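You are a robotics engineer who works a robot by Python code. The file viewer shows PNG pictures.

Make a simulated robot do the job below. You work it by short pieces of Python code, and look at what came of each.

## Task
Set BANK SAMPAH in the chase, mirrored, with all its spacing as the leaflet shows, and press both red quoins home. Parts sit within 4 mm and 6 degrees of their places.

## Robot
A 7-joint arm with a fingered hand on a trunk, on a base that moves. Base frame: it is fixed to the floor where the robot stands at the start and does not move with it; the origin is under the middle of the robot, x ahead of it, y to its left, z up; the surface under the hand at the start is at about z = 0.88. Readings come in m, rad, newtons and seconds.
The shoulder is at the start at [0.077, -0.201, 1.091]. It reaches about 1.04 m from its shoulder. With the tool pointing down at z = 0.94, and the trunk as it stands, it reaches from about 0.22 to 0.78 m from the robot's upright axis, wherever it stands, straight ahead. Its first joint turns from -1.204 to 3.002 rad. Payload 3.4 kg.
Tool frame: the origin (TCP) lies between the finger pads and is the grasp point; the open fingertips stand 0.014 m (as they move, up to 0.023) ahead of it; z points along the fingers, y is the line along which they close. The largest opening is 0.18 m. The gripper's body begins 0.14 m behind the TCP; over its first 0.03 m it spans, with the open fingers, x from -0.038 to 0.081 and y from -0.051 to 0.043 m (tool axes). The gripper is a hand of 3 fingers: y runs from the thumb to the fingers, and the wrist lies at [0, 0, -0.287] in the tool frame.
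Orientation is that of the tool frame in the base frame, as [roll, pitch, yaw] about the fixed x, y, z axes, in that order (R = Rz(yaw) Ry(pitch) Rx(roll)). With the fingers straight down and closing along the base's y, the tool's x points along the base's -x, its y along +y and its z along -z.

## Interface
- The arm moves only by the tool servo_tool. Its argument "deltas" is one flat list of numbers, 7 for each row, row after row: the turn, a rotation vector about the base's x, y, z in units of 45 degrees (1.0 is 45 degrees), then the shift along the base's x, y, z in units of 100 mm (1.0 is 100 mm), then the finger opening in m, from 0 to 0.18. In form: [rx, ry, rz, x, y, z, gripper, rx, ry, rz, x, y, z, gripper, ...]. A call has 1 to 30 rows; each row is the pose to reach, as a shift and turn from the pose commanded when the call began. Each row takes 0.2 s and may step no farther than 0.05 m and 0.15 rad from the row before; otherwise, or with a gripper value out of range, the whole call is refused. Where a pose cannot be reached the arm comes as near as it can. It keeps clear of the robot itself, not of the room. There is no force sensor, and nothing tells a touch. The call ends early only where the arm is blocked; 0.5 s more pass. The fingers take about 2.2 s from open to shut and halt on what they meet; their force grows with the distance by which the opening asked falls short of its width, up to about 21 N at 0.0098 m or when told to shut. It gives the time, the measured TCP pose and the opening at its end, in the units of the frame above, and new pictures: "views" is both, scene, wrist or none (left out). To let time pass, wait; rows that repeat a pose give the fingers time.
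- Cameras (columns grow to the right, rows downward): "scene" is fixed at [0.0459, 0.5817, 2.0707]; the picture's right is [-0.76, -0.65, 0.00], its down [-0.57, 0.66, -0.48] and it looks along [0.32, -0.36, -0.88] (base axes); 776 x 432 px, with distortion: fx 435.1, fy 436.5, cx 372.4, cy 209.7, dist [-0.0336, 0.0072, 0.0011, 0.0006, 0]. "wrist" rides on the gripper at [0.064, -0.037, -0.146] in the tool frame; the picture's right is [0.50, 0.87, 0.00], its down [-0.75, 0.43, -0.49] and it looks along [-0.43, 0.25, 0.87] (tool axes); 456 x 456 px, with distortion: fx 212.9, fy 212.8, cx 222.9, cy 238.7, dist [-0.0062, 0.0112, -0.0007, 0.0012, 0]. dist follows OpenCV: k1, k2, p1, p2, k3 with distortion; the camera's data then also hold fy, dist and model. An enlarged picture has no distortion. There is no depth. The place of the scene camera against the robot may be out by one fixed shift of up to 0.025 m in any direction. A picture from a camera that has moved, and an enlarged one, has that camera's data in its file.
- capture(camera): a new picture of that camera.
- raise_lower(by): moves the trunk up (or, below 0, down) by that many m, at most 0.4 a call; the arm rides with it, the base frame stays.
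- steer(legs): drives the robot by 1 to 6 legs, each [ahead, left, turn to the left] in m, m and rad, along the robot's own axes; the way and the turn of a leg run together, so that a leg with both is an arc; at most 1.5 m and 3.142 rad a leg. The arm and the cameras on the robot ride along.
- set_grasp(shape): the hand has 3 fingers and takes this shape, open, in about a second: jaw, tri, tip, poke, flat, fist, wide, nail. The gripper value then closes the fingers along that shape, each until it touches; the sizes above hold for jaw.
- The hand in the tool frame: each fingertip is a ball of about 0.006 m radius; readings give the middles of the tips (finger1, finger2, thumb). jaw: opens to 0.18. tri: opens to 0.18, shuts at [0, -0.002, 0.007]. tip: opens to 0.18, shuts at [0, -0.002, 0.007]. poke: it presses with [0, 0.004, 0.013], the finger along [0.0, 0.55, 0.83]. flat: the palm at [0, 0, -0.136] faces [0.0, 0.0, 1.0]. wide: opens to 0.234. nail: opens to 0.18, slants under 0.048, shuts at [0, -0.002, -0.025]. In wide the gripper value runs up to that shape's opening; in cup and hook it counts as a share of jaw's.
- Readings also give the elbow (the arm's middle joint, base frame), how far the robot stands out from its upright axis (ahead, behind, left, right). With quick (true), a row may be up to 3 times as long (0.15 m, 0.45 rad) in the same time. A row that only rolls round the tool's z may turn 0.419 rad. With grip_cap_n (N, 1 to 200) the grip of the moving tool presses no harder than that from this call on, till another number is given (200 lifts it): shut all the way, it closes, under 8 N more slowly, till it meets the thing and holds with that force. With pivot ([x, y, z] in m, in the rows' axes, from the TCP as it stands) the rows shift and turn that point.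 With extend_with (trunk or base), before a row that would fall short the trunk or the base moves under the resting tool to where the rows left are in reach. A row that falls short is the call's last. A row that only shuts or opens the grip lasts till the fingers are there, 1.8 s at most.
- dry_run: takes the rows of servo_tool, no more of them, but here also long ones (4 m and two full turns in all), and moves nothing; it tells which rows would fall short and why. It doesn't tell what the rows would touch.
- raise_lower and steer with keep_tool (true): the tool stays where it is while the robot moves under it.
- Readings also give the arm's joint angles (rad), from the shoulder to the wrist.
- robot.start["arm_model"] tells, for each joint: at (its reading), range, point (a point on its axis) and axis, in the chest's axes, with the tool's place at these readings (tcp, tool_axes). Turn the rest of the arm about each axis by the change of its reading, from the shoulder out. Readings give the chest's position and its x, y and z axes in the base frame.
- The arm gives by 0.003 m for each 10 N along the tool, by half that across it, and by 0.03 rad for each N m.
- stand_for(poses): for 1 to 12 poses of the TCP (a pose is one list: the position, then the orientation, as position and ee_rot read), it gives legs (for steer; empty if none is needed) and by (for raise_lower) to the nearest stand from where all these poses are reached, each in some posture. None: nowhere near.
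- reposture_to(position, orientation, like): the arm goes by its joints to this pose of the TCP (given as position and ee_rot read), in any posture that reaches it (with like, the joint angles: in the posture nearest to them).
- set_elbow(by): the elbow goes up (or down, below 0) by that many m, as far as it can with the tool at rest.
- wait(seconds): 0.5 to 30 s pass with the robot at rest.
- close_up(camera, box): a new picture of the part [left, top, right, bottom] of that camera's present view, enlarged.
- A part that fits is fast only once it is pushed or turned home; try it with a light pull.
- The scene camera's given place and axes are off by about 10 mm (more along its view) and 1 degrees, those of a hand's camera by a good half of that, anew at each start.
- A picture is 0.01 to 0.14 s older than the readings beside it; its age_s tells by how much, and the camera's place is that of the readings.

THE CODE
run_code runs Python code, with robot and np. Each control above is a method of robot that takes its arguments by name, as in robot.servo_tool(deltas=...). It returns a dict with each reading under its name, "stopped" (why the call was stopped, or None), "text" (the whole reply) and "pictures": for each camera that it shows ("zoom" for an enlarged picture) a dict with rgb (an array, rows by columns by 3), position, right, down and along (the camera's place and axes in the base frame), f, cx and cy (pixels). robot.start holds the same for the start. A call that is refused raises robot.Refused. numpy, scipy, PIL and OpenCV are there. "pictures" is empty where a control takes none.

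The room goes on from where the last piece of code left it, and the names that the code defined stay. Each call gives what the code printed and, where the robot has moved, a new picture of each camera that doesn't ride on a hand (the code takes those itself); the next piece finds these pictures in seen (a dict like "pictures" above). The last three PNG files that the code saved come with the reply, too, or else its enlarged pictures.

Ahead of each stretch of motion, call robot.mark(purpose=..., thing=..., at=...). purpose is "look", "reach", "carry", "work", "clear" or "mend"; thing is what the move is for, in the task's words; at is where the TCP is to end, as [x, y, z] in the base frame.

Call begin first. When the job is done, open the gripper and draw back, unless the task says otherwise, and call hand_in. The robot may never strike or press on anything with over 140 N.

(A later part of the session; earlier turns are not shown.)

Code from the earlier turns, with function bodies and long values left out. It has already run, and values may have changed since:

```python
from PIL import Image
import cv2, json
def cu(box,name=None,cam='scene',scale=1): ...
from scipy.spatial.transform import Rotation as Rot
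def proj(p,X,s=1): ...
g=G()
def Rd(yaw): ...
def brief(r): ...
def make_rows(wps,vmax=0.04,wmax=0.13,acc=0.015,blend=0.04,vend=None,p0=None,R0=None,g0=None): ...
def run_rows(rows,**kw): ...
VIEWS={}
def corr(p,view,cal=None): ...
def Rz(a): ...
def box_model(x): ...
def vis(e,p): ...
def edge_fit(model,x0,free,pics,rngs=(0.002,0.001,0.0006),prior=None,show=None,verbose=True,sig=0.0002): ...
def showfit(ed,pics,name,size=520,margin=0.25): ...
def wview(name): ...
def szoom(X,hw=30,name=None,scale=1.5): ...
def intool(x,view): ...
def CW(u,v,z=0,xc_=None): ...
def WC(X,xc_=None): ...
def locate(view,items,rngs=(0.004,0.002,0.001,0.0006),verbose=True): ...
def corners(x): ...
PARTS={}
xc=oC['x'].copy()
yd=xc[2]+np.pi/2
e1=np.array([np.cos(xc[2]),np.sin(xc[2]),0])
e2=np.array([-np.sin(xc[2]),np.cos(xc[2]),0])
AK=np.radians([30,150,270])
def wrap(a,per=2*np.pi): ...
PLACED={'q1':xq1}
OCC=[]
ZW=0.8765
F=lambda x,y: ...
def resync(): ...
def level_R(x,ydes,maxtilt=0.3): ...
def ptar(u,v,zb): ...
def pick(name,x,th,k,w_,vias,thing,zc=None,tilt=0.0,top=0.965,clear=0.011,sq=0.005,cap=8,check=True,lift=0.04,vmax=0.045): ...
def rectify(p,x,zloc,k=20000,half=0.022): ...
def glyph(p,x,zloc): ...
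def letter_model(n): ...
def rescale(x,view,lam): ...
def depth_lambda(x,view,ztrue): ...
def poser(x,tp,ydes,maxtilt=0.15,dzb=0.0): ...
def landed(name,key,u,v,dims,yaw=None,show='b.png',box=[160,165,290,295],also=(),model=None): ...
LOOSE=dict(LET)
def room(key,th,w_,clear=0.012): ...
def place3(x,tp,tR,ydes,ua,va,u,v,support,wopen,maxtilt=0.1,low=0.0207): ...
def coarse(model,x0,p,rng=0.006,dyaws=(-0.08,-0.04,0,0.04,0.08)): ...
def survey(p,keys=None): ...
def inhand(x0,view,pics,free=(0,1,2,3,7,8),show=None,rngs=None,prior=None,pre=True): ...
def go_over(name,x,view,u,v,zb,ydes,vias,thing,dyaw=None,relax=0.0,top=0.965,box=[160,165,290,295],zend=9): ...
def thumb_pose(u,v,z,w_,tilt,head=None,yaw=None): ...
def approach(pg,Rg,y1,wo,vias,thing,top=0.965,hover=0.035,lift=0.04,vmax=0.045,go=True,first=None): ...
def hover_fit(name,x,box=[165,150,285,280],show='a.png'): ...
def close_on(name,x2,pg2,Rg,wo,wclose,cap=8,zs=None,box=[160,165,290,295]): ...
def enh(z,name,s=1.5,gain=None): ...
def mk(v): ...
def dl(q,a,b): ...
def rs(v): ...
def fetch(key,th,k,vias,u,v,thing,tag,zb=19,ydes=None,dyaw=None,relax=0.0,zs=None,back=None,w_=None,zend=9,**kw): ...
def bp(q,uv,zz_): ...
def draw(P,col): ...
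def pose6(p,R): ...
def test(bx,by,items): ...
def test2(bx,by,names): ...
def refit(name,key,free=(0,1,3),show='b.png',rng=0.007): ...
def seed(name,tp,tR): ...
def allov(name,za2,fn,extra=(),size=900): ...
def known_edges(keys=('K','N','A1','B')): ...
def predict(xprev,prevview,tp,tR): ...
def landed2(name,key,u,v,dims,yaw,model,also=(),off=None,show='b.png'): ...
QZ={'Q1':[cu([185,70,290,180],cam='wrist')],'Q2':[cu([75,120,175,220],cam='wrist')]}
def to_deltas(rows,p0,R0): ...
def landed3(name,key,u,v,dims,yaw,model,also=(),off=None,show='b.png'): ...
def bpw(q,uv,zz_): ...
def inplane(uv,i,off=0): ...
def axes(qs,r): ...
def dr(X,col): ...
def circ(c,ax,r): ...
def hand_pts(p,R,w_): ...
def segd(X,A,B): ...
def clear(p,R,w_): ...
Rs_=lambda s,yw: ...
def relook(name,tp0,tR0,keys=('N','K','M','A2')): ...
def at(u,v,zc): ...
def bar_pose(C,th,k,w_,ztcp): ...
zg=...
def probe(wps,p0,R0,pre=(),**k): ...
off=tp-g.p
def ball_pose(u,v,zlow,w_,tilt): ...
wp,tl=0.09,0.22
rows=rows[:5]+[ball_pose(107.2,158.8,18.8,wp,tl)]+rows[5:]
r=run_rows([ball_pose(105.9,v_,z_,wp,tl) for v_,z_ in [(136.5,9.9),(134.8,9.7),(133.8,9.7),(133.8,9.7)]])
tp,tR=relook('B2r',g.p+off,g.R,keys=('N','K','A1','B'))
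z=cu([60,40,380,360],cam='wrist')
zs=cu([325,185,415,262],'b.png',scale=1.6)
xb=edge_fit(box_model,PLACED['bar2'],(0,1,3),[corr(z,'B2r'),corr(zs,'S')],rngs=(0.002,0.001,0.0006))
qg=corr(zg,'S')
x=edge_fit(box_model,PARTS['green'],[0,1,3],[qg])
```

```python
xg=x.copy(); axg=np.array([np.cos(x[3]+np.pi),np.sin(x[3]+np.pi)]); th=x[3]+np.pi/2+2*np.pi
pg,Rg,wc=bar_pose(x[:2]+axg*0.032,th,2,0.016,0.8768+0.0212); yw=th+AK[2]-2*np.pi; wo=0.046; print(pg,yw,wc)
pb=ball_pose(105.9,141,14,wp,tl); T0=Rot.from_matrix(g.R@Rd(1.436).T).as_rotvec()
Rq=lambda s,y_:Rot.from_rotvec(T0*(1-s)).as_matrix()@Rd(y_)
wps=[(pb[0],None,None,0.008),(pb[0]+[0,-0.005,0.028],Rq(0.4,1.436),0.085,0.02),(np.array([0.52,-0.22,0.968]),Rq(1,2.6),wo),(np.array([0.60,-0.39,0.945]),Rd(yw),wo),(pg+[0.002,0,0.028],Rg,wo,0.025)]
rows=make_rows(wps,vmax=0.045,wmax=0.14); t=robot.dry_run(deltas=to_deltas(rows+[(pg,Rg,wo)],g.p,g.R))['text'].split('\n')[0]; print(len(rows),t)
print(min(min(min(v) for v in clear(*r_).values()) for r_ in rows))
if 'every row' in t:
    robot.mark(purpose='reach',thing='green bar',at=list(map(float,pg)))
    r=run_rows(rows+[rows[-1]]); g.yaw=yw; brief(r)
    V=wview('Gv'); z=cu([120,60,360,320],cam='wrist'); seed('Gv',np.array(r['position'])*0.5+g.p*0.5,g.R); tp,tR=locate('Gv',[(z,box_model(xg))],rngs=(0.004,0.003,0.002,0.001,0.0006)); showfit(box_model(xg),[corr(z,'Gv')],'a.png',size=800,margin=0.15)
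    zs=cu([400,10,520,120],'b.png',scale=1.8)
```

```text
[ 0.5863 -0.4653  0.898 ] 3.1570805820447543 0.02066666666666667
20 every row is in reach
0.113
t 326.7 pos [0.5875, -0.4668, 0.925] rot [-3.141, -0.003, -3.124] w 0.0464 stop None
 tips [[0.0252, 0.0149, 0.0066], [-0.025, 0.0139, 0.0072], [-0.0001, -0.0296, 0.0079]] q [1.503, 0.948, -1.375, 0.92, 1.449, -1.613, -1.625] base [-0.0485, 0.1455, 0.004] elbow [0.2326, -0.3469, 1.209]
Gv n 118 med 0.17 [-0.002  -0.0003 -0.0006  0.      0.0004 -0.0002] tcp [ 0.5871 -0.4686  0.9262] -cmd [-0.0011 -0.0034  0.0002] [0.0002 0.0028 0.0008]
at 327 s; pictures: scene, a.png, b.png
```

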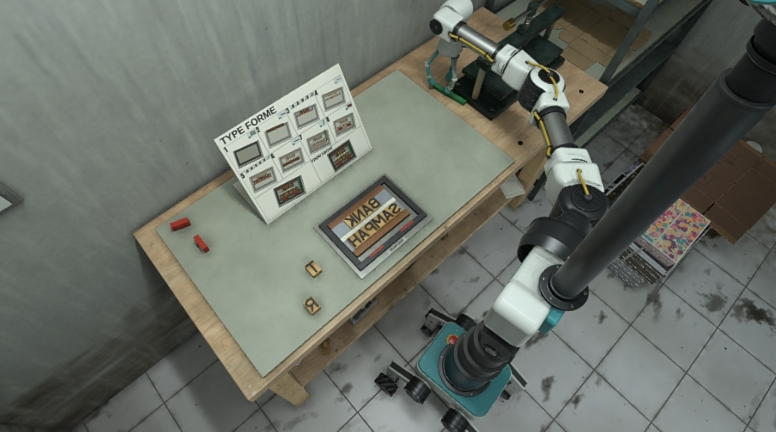

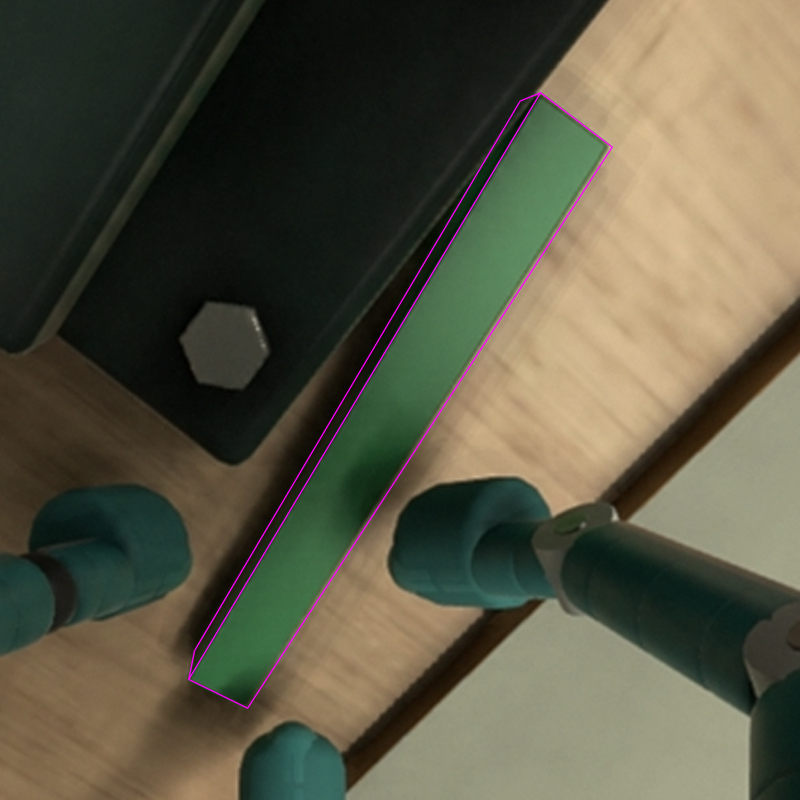

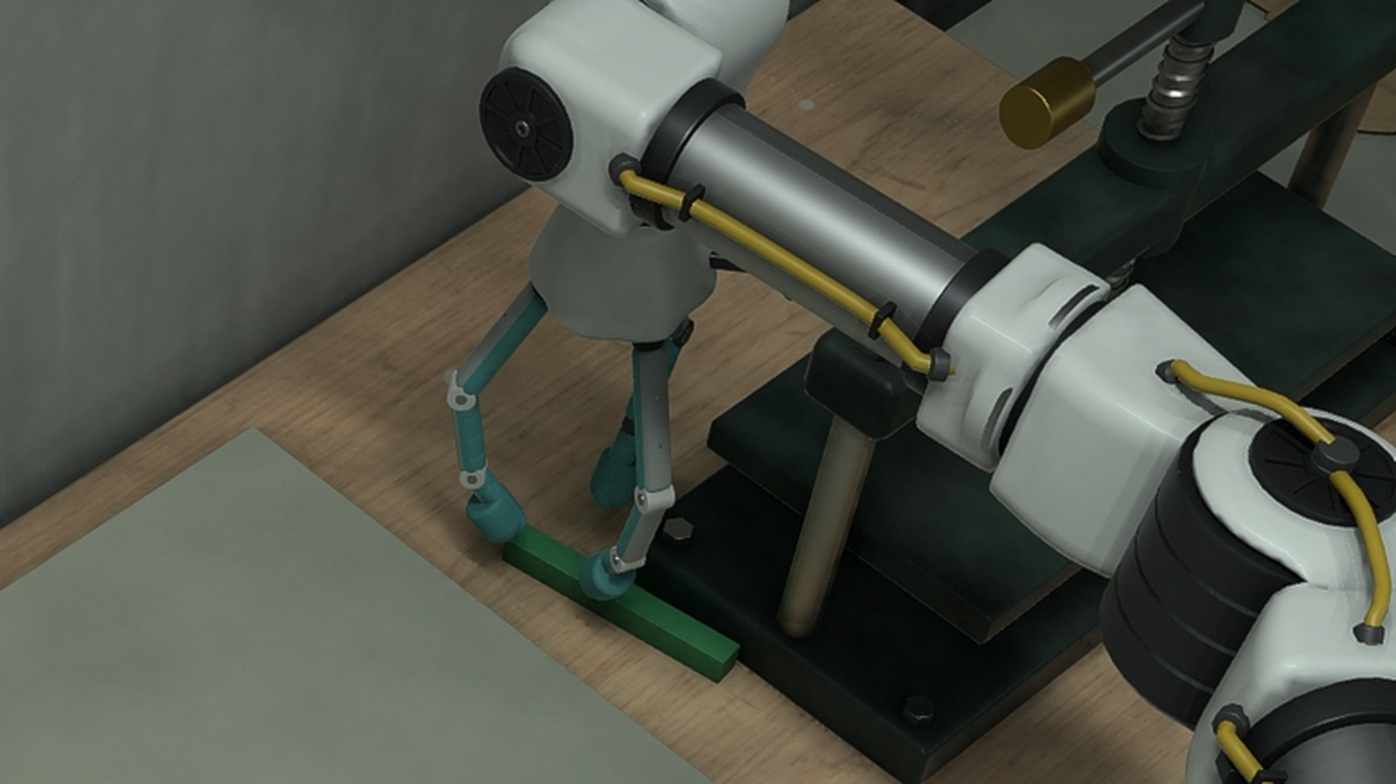

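```python
q_=corr(z,'Gv'); ed=box_model(xg); uv=proj(q_,np.array([e[k] for e in ed if vis(e,q_) for k in (0,1)])); c_=(uv.min(0)+uv.max(0))/2; h_=(uv.max(0)-uv.min(0)).max()*0.65
print('corner',bp(q_,(np.array([233,465])-400)*2*h_/800+c_,0.9015))
pg2=pg+np.array([0.0008,0.003,-0.0002])
rows=make_rows([(pg2+[0,0,0.013],Rg,wo),(pg2,Rg,wo,0.010)]); rows+=[rows[-1],(pg2,Rg,0.0),(pg2,Rg,0.0)]
r=run_rows(rows,grip_cap_n=10); brief(r)
V=wview('Gg'); z=cu([120,60,360,320],cam='wrist'); zg2=cu([420,65,490,120],'b.png',scale=1.4)
xs=edge_fit(box_model,xg,[0,1,3],[corr(zg2,'S')],rngs=(0.003,0.002,0.001,0.0006))
seed('Gg',tp+(g.p-VIEWS['Gv']['cmd'][0]),tR); tp,tR=locate('Gg',[(z,box_model(xs))],rngs=(0.002,0.001,0.0006))
xx=np.r_[xs,0,0]; print('seat',intool(xx,'Gg')[0]); showfit(box_model(xx),[corr(z,'Gg'),corr(zg2,'S')],'c.png',size=700,margin=0.1)
```

```text
corner [ 0.5687 -0.4937  0.9015]
t 329.7 pos [0.5873, -0.4608, 0.8981] rot [3.141, -0.001, -3.124] w 0.0195 stop None
 tips [[0.0054, 0.0071, 0.0051], [-0.0055, 0.0071, 0.0049], [-0.0003, -0.0168, 0.0074]] q [1.452, 0.953, -1.368, 0.937, 1.449, -1.569, -1.613] base [-0.0485, 0.1455, 0.004] elbow [0.2275, -0.3472, 1.1966]
n [86] med|r| mm 0.09 x [ 0.5542 -0.4703  0.8768 -3.1305  0.1351  0.0161  0.015 ]
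Gg n 101 med 0.14 [-0.0021  0.0085  0.0024  0.0545  0.0001  0.0004] tcp [ 0.5875 -0.4651  0.8968] -cmd [ 0.0004 -0.0029 -0.001 ] [-0.0278  0.0493  0.0007]
seat [ 0.0327 -0.0042  0.0143]
at 330 s; pictures: scene, b.png, c.png
```

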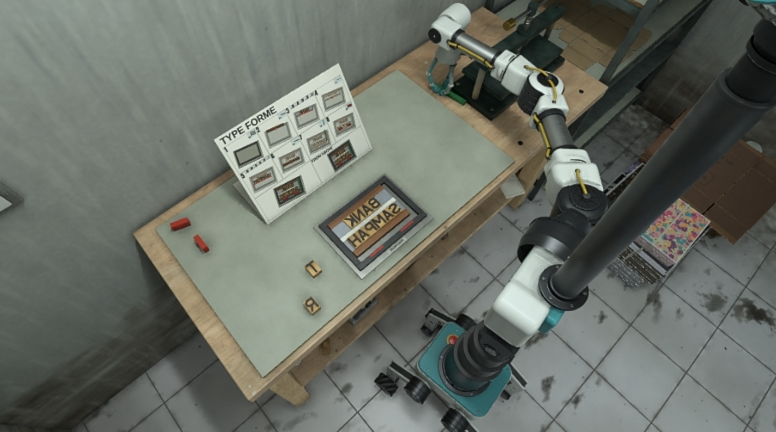

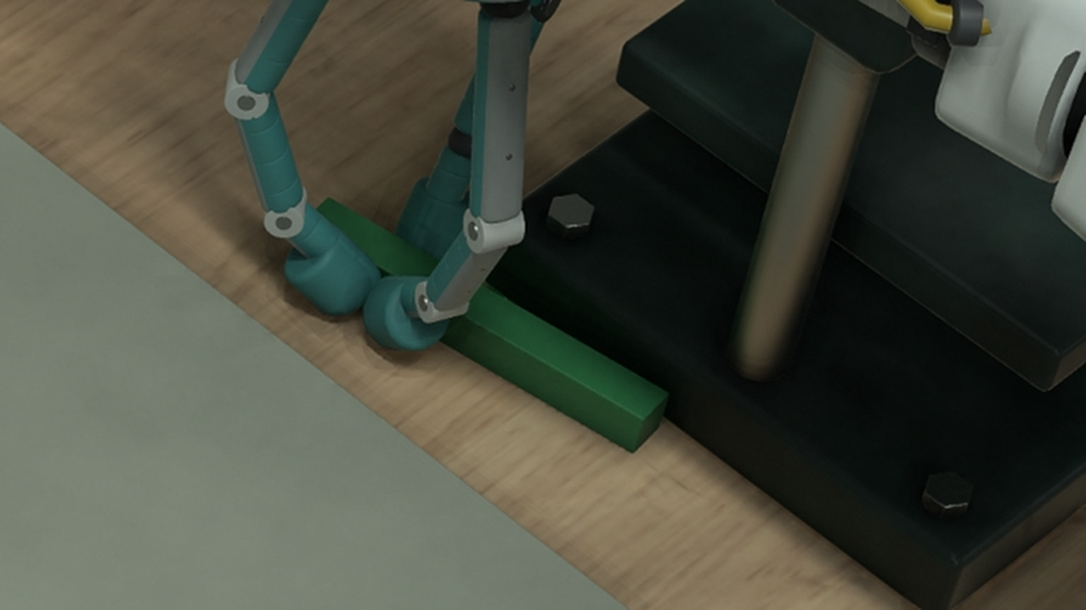

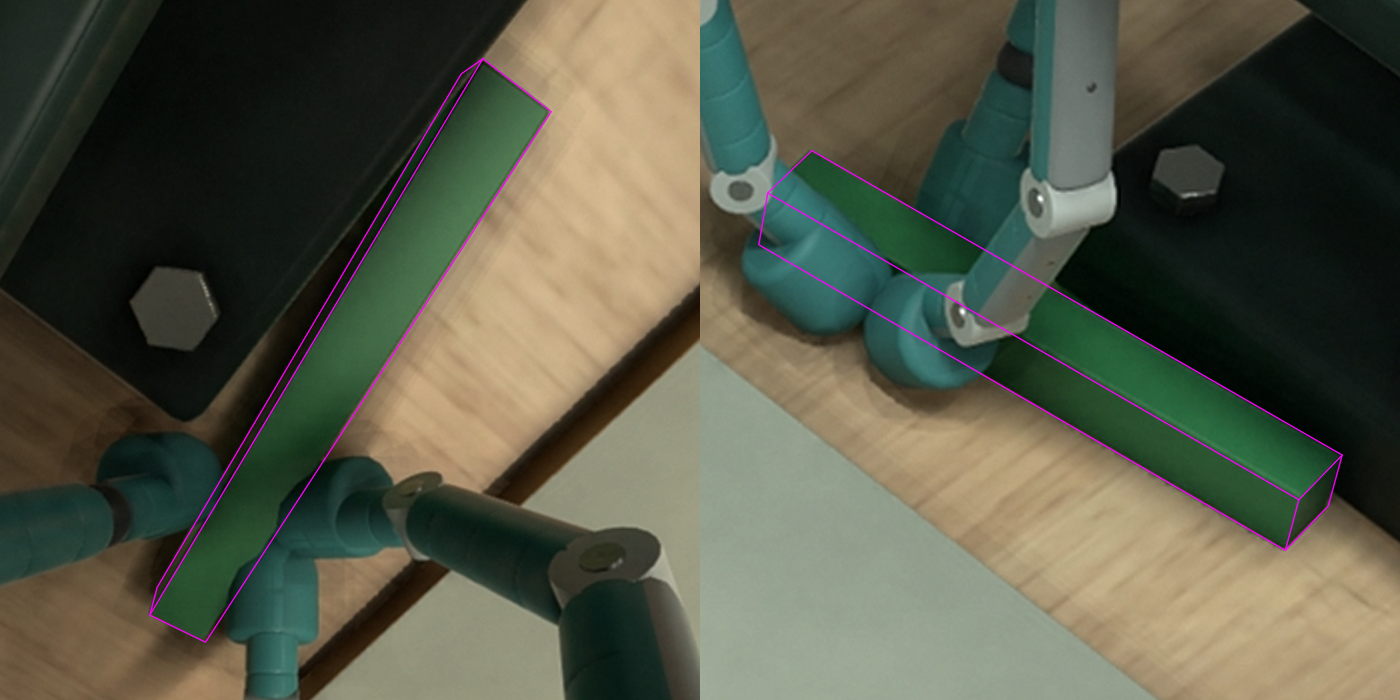

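```python
offG=np.array([-0.0008,-0.003,-0.0003]); seed('Gg',g.p+offG,g.R); print('seat',intool(xx,'Gg')[0]); p0=g.p.copy(); R0_=g.R.copy()
robot.mark(purpose='carry',thing='green bar',at=list(map(float,CW(216,38,36))))
r=run_rows([(p0+[0.001*i/4,0.002*i/4,z_],R0_,0.0) for i,z_ in enumerate((0.003,0.009,0.017,0.024,0.027))]); brief(r)
V=wview('Gl'); z=cu([120,60,360,320],cam='wrist'); seed('Gl',g.p+offG,g.R); x0=predict(xx,'Gg',g.p+offG,g.R); zg2=cu([420,60,490,115],'b.png',scale=1.4)
xl=edge_fit(box_model,x0,(0,1,2,3,7,8),[corr(z,'Gl'),corr(zg2,'S')],rngs=(0.004,0.003,0.0015,0.001,0.0006),prior=[.01,.01,.01,.1,.2,.2]); print('seat',intool(xl,'Gl')[0]); showfit(box_model(xl),[corr(z,'Gl'),corr(zg2,'S')],'c.png',size=700,margin=0.1)
```

```text
seat [ 0.0322 -0.0045  0.0132]
t 331.2 pos [0.5872, -0.4606, 0.9258] rot [3.141, -0.001, -3.124] w 0.0176 stop None
 tips [[0.0054, 0.0071, 0.0051], [-0.0052, 0.007, 0.005], [-0.0003, -0.0168, 0.0074]] q [1.489, 0.958, -1.353, 0.956, 1.44, -1.62, -1.6] base [-0.0485, 0.1455, 0.004] elbow [0.2323, -0.3512, 1.2039]
n [102, 87] med|r| mm 0.09 x [ 0.5555 -0.4684  0.9016 -3.1269  0.1351  0.0161  0.015  -0.0324  0.0693]
seat [ 0.0318 -0.0046  0.0154]
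at 331 s; pictures: scene, b.png, c.png
```

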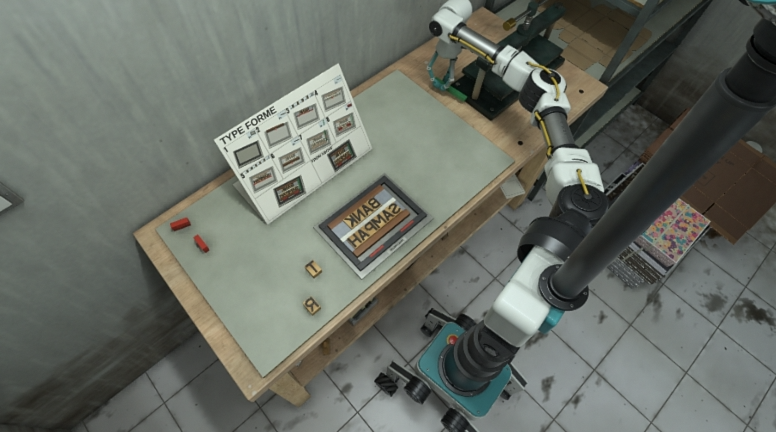

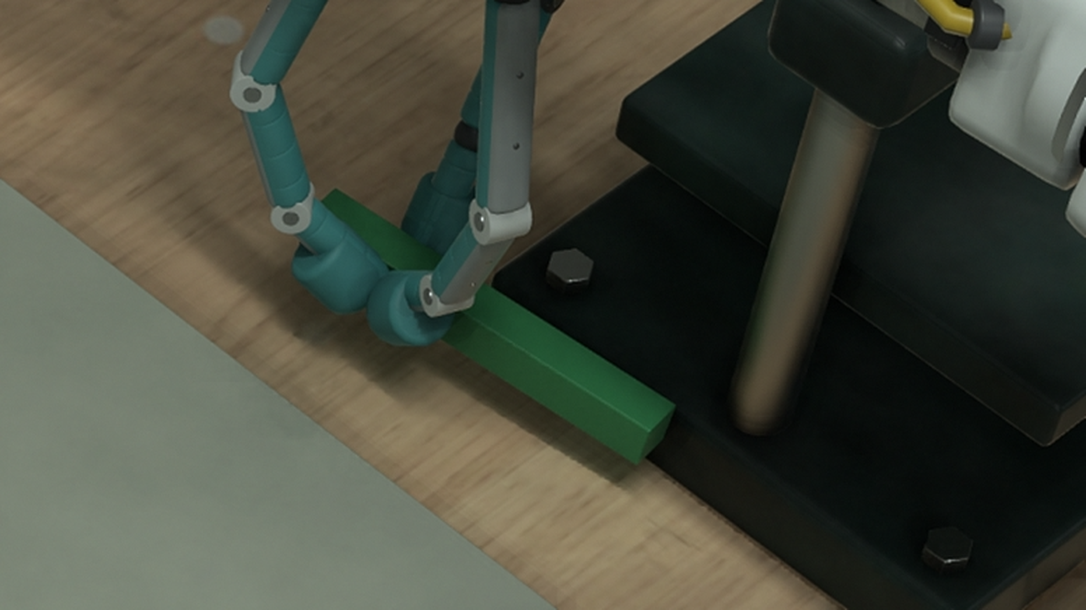

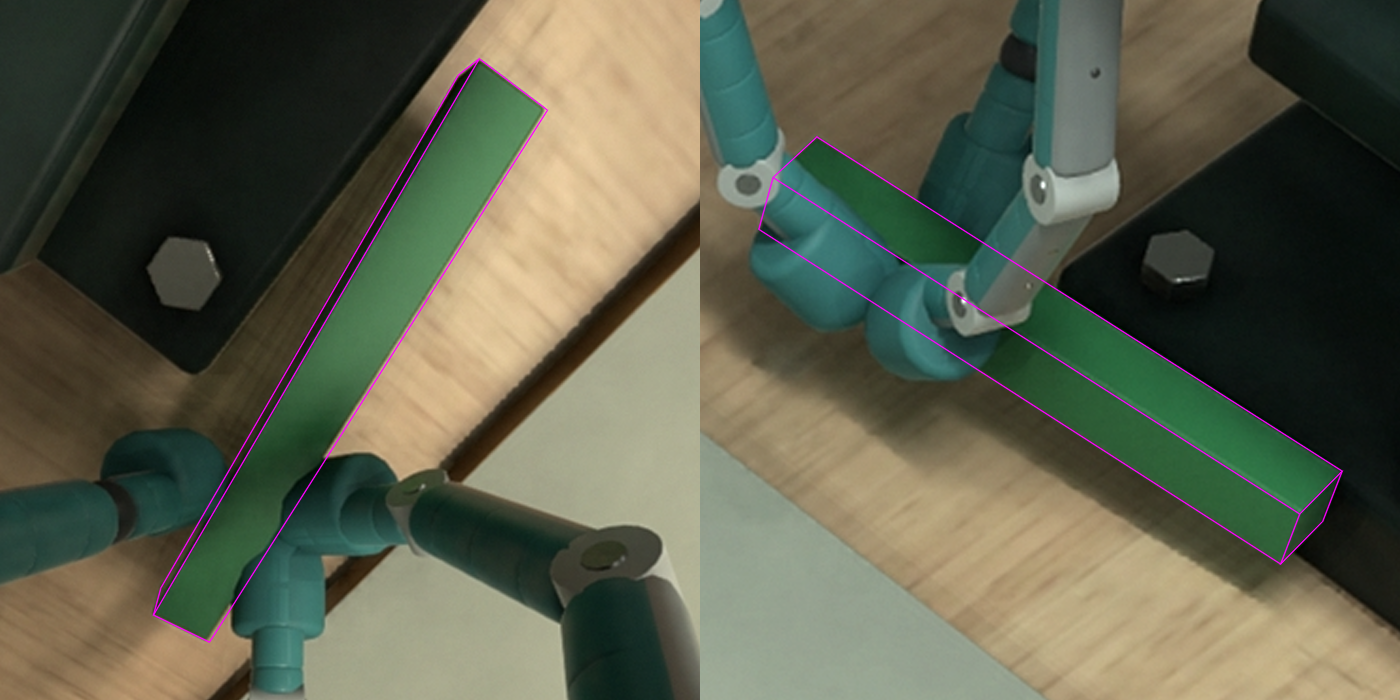

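```python
tpl=g.p+offG; dy=wrap(xc[2]+np.pi-xl[3]); cb=np.array([xl[0],xl[1],xl[2]]); pt=CW(220.7,70.5,33)+Rz(dy)@(tpl-cb)+np.array([0.0005,0.001,0])
wps=[(np.array([0.592,-0.41,0.952]),None,None,0.02),(np.array([0.52,-0.2,0.972]),Rz(dy*0.6)@R0_,None),(np.r_[pt[:2],0.968]+[0.004,-0.012,0],Rz(dy)@R0_,None),(pt,None,None,0.012)]
rows=make_rows(wps,vmax=0.036,wmax=0.1,acc=0.009); t=robot.dry_run(deltas=to_deltas(rows,g.p,g.R))['text'].split('\n')[0]; print(len(rows),t,pt)
if 'every row' in t:
    r=run_rows(rows+[rows[-1]]); brief(r); g.yaw=yw+dy
    tp,tR=relook('Gh',g.p+[-0.0005,-0.001,0.0002],g.R,keys=('N','K','A1','B','M','A2')); x0=predict(xl,'Gl',tp,tR); print(WC(x0[:3]))
    z=cu([120,60,360,320],cam='wrist'); zs=cu([365,160,435,230],'b.png',scale=1.6)
    xh=edge_fit(box_model,x0,(0,1,2,3,7,8),[corr(z,'Gh'),corr(zs,'S')],rngs=(0.004,0.003,0.0015,0.001,0.0006),prior=[.01,.01,.01,.1,.2,.2])
    print(WC(xh[:3]),wrap(xh[3]-yd,np.pi/2),intool(xh,'Gh')[0]); print(np.round([WC(X) for X in corners(xh)[:4]],1)); showfit(box_model(xh),[corr(z,'Gh'),corr(zs,'S')],'c.png',size=800,margin=0.08)
```

```text
19 every row is in reach [0.4489 0.0042 0.9522]
t 336.1 pos [0.4495, 0.0033, 0.9525] rot [-3.141, -0.005, 3.012] w 0.0175 stop None
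 tips [[0.0054, 0.0071, 0.0051], [-0.0052, 0.007, 0.005], [-0.0003, -0.0168, 0.0074]] q [1.47, 0.812, -1.363, 2.159, 1.545, -1.714, -0.105] base [-0.0485, 0.1455, 0.004] elbow [0.269, -0.3123, 1.1933]
Gh n 716 med 0.36 [ 0.0006 -0.0002  0.0008 -0.003  -0.003  -0.0019] tcp [0.449 0.003 0.953] -cmd [ 0.0001 -0.0013  0.0007] [-0.0004  0.0023  0.0025]
[220.9652  69.8659  33.7842]
n [96, 97] med|r| mm 0.13 x [ 0.417   0.002   0.9293  3.0056  0.1351  0.0161  0.015  -0.0563  0.105 ]
[221.4229  69.5873  32.9206] -0.0013357438219241402 [ 0.0316 -0.0051  0.0162]
[[213.1   1.7  40.5]
 [229.1   1.6  39.6]
 [212.9 136.   26.3]
 [229.  135.9  25.4]]
at 336 s; pictures: scene, b.png, c.png
```

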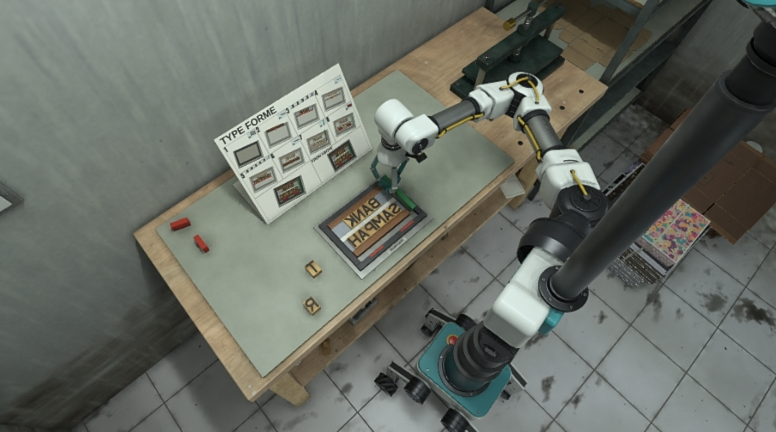

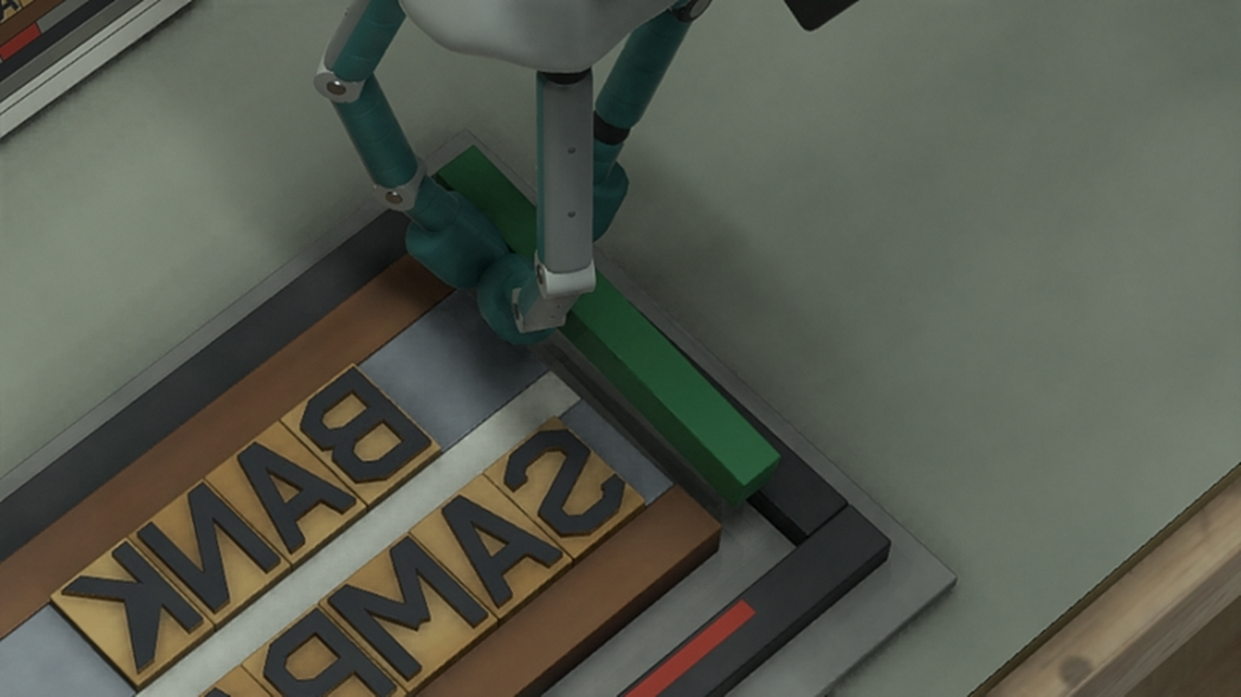

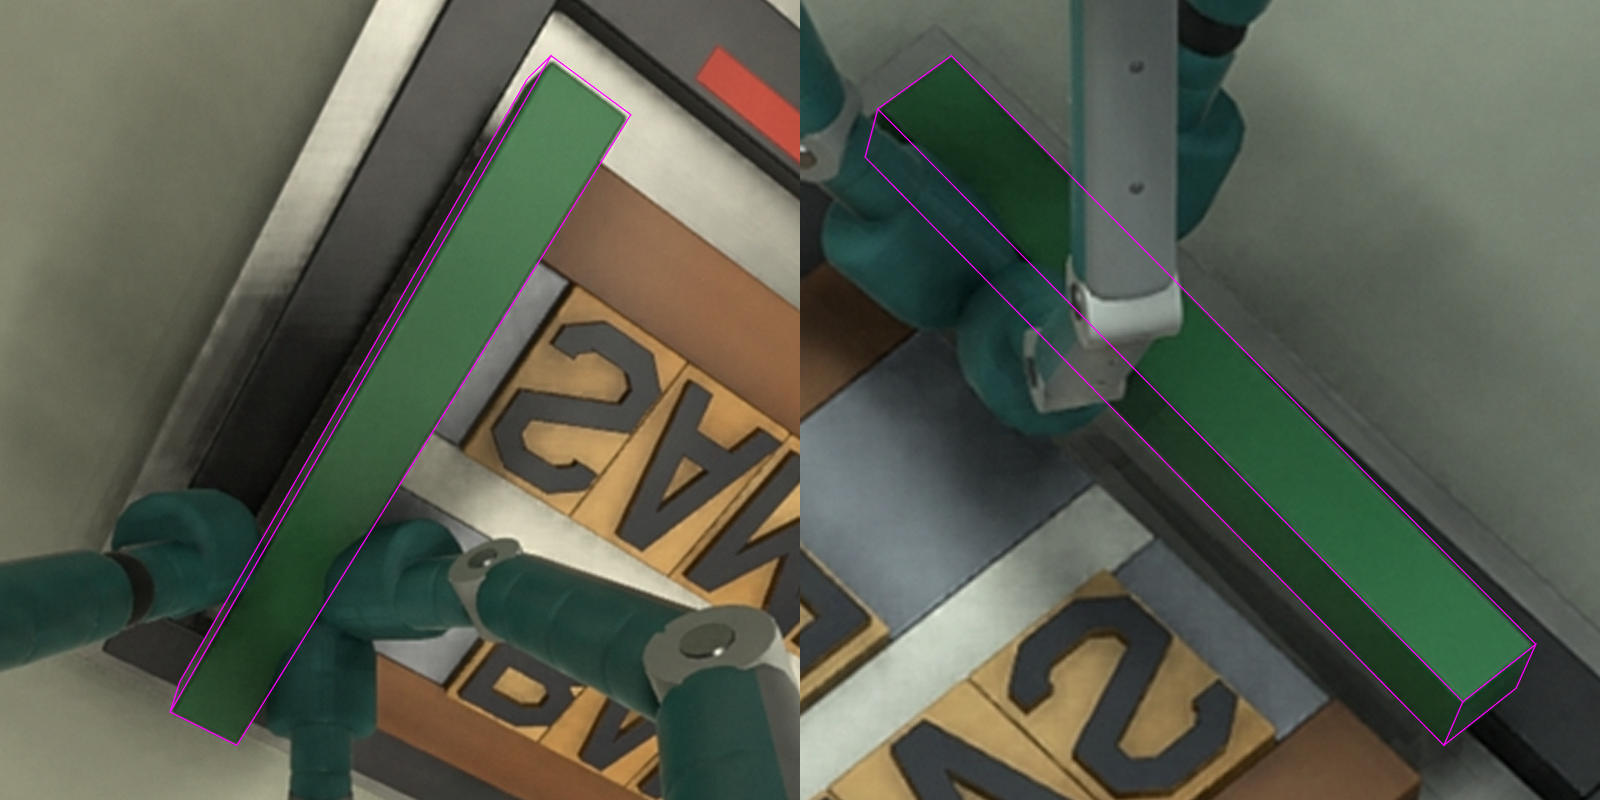

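```python
p0=g.p.copy(); ztcp=WC(tp)[2]; dl=e2*0.0008-e1*0.0008
rows=[(p0+dl*s+[0,0,(z_-ztcp)/1000],g.R,0.0) for s,z_ in [(0.7,52),(1,47),(1,43),(1,39.5),(1,36.5),(1,35.2),(1,35.2)]]
r=run_rows(rows); brief(r); off=tp-p0
tp,tR=relook('Gi',g.p+off,tR,keys=('N','K','A1','B','M','A2')); x0=predict(xh,'Gh',tp,tR); print(WC(x0[:3]))
z=cu([120,60,360,320],cam='wrist'); zs=cu([365,160,435,230],'b.png',scale=1.6); OCC[:]=list(PLACED.values())
xi=edge_fit(box_model,x0,(0,1,2,3,7,8),[corr(z,'Gi'),corr(zs,'S')],rngs=(0.002,0.0015,0.001,0.0006),prior=[.01,.01,.01,.1,.2,.2]); OCC[:]=[]
print(WC(xi[:3]),wrap(xi[3]-yd,np.pi/2),intool(xi,'Gi')[0]); print(np.round([WC(X) for X in corners(xi)[:4]],1)); showfit(box_model(xi),[corr(z,'Gi'),corr(zs,'S')],'c.png',size=800,margin=0.08)
```

```text
t 337.7 pos [0.4478, 0.0051, 0.9298] rot [-3.141, -0.005, 3.01] w 0.0175 stop None
 tips [[0.0054, 0.0071, 0.0051], [-0.0052, 0.007, 0.005], [-0.0003, -0.0168, 0.0074]] q [1.431, 0.813, -1.386, 2.164, 1.496, -1.686, -0.103] base [-0.0485, 0.1455, 0.004] elbow [0.2683, -0.3111, 1.1836]
Gi n 707 med 0.37 [-0.0004 -0.0005 -0.0005 -0.0014 -0.0022 -0.0005] tcp [0.4474 0.0041 0.9308] -cmd [-0.0008 -0.0011 -0.0001] [-0.001   0.0036  0.0028]
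[220.5791  71.3708  10.7916]
n [96, 79] med|r| mm 0.19 x [0.4153 0.0028 0.9069 3.0033 0.1351 0.0161 0.015  0.01   0.1117]
[220.8342  71.3516  10.5104] -0.0036573954106682294 [ 0.0315 -0.0054  0.0165]
[[213.1   3.4  18. ]
 [229.2   3.4  18.2]
 [212.6 137.6   3. ]
 [228.7 137.7   3.1]]
at 338 s; pictures: scene, b.png, c.png
```

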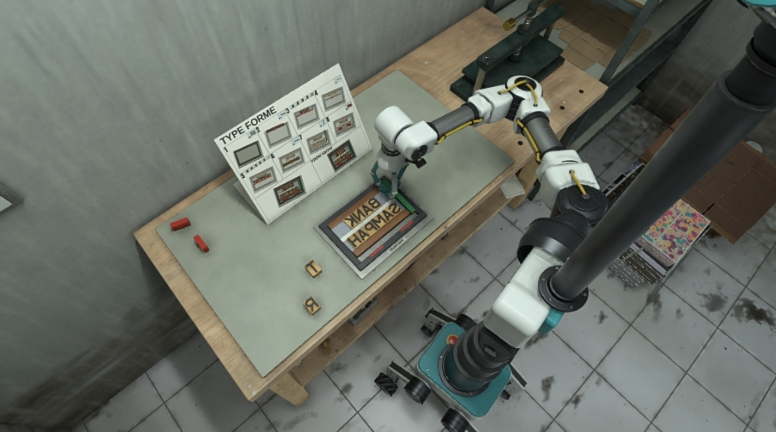

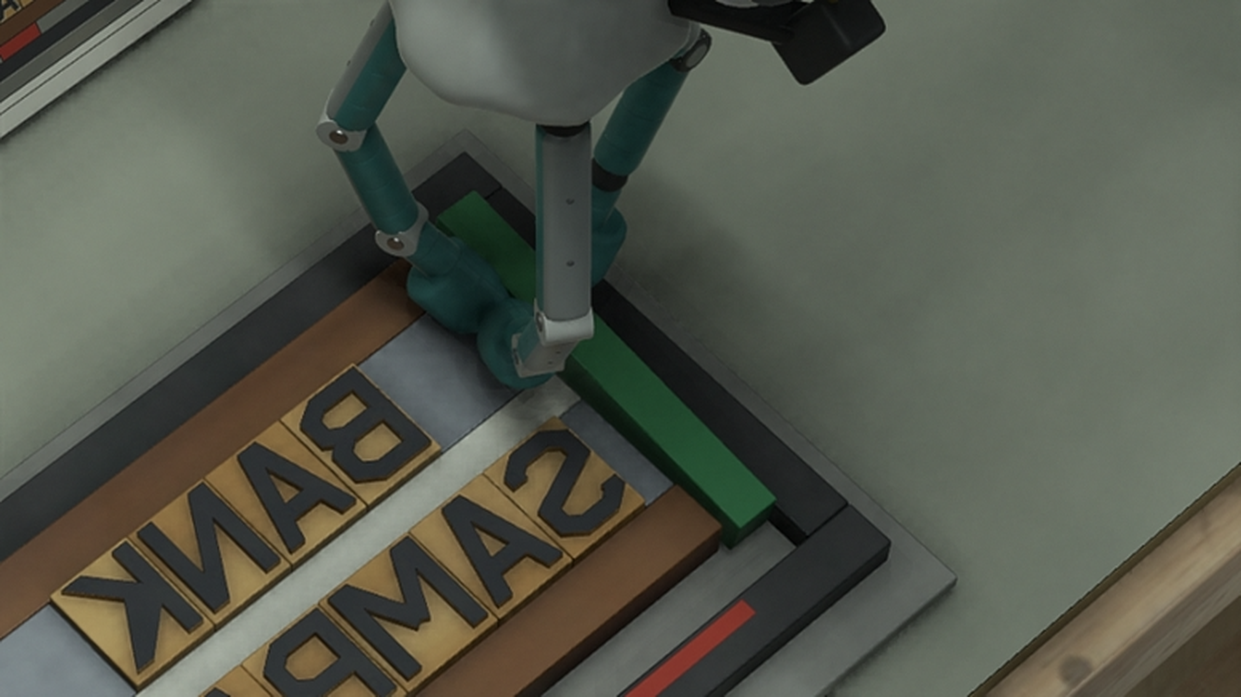

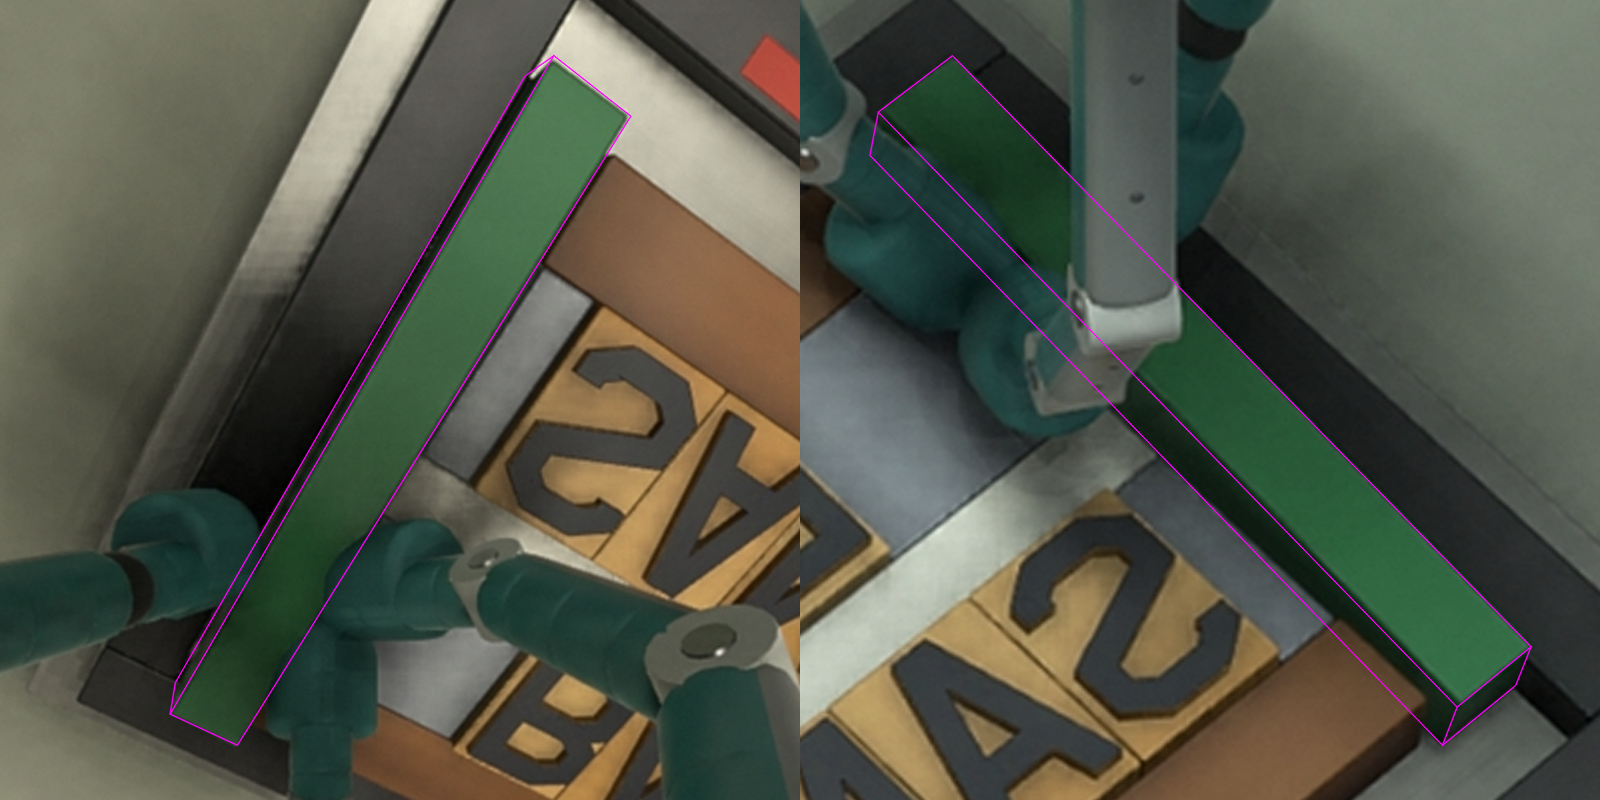

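```python
p1=g.p+e1*0.001+e2*0.0005+[0,0,0.0004]
r=run_rows([(p1,g.R,0.0),(p1,g.R,0.032),(p1,g.R,0.032)]); brief(r)
PLACED['green']=np.r_[CW(220.5,69.3,0),xc[2],0.1351,0.0161,0.015]
tp,tR=relook('Gp',g.p+[-0.0008,-0.0011,-0.0001],tR,keys=('N','K','A1','B','M','A2'))
z=cu([120,60,360,320],cam='wrist'); zs=cu([365,160,435,230],'b.png',scale=1.6); OCC[:]=[b for kk,b in PLACED.items() if kk!='green']
xi=edge_fit(box_model,np.r_[PLACED['green'],0,0],(0,1,2,3,7,8),[corr(z,'Gp'),corr(zs,'S')],rngs=(0.002,0.0015,0.001,0.0006),prior=[.01,.01,.01,.1,.2,.2]); OCC[:]=[]
print(WC(xi[:3]),wrap(xi[3]-yd,np.pi/2)); print(np.round([WC(X) for X in corners(xi)[:4]],1)); showfit(box_model(xi),[corr(z,'Gp'),corr(zs,'S')],'c.png',size=800,margin=0.08)
```

```text
t 339.1 pos [0.4498, 0.0055, 0.9313] rot [-3.141, -0.005, 3.012] w 0.0333 stop None
 tips [[0.0206, 0.0108, 0.0075], [-0.019, 0.0105, 0.0069], [-0.0002, -0.0206, 0.0083]] q [1.433, 0.81, -1.384, 2.159, 1.497, -1.688, -0.105] base [-0.0485, 0.1455, 0.004] elbow [0.2682, -0.3097, 1.1844]
Gp n 762 med 0.42 [ 0.0002 -0.0005  0.0005 -0.0018 -0.0031 -0.004 ] tcp [0.4487 0.0046 0.9315] -cmd [-0.0005 -0.0009  0.0002] [-0.0022  0.0028  0.0041]
n [102, 78] med|r| mm 0.18 x [ 0.4178  0.0033  0.8968 -0.1423  0.1351  0.0161  0.015  -0.0408 -0.0077]
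[220.0118  68.9285   0.4823] -0.007639137745092395
[[227.8 136.5   0.3]
 [211.8 136.4  -0.4]
 [228.9   1.4   1.3]
 [212.8   1.3   0.7]]
at 339 s; pictures: scene, b.png, c.png
```

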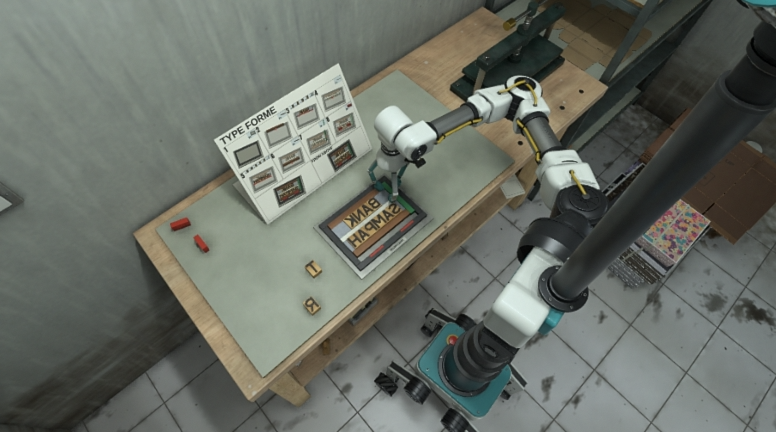

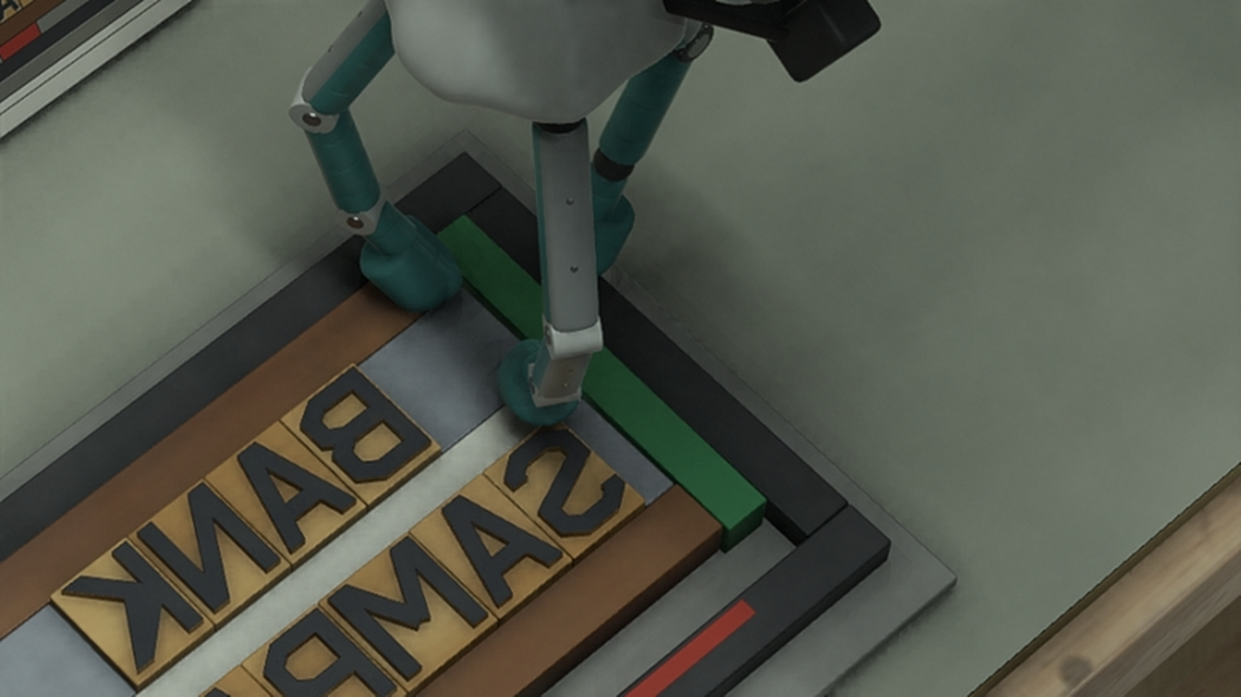

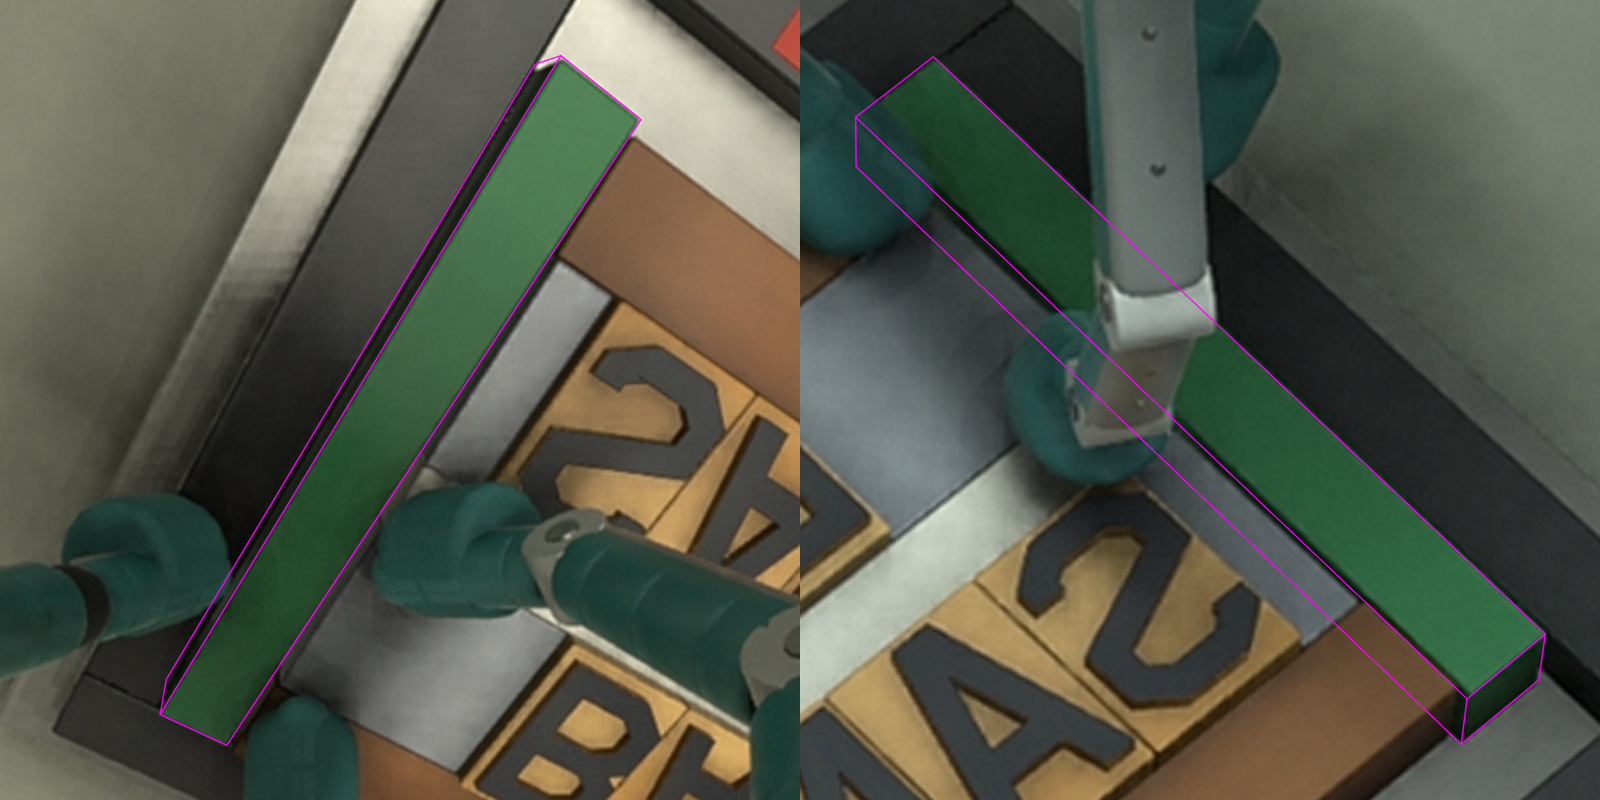

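```python
PLACED['green']=np.r_[CW(220.3,68.9,0),xc[2]-0.005,0.1351,0.0161,0.015]
QS={k:szoom(np.r_[LOOSE[k][:2],0.9],hw=14) for k in ('Q1','Q2')}
def gam(a,s=1): 
    a=(np.clip(a.astype(float)/255*1.5,0,1)**0.7*255).astype(np.uint8); return cv2.resize(a,None,fx=s,fy=s,interpolation=cv2.INTER_CUBIC)
Image.fromarray(np.hstack([gam(QS[k]['rgb']) for k in QS])).save('a.png')
Image.fromarray(np.hstack([gam(QZ[k][0]['rgb'],1.6) for k in QZ])).save('b.png')
z1=cu([326,108,362,138]); z2_=cu([270,172,310,210])
Image.fromarray(np.hstack([gam(z1['rgb']),gam(z2_['rgb'])])).save('c.png'); print(QS['Q1']['rgb'].shape)
```

```text
(436, 776, 3)
at 339 s; pictures: a.png, b.png, c.png
```

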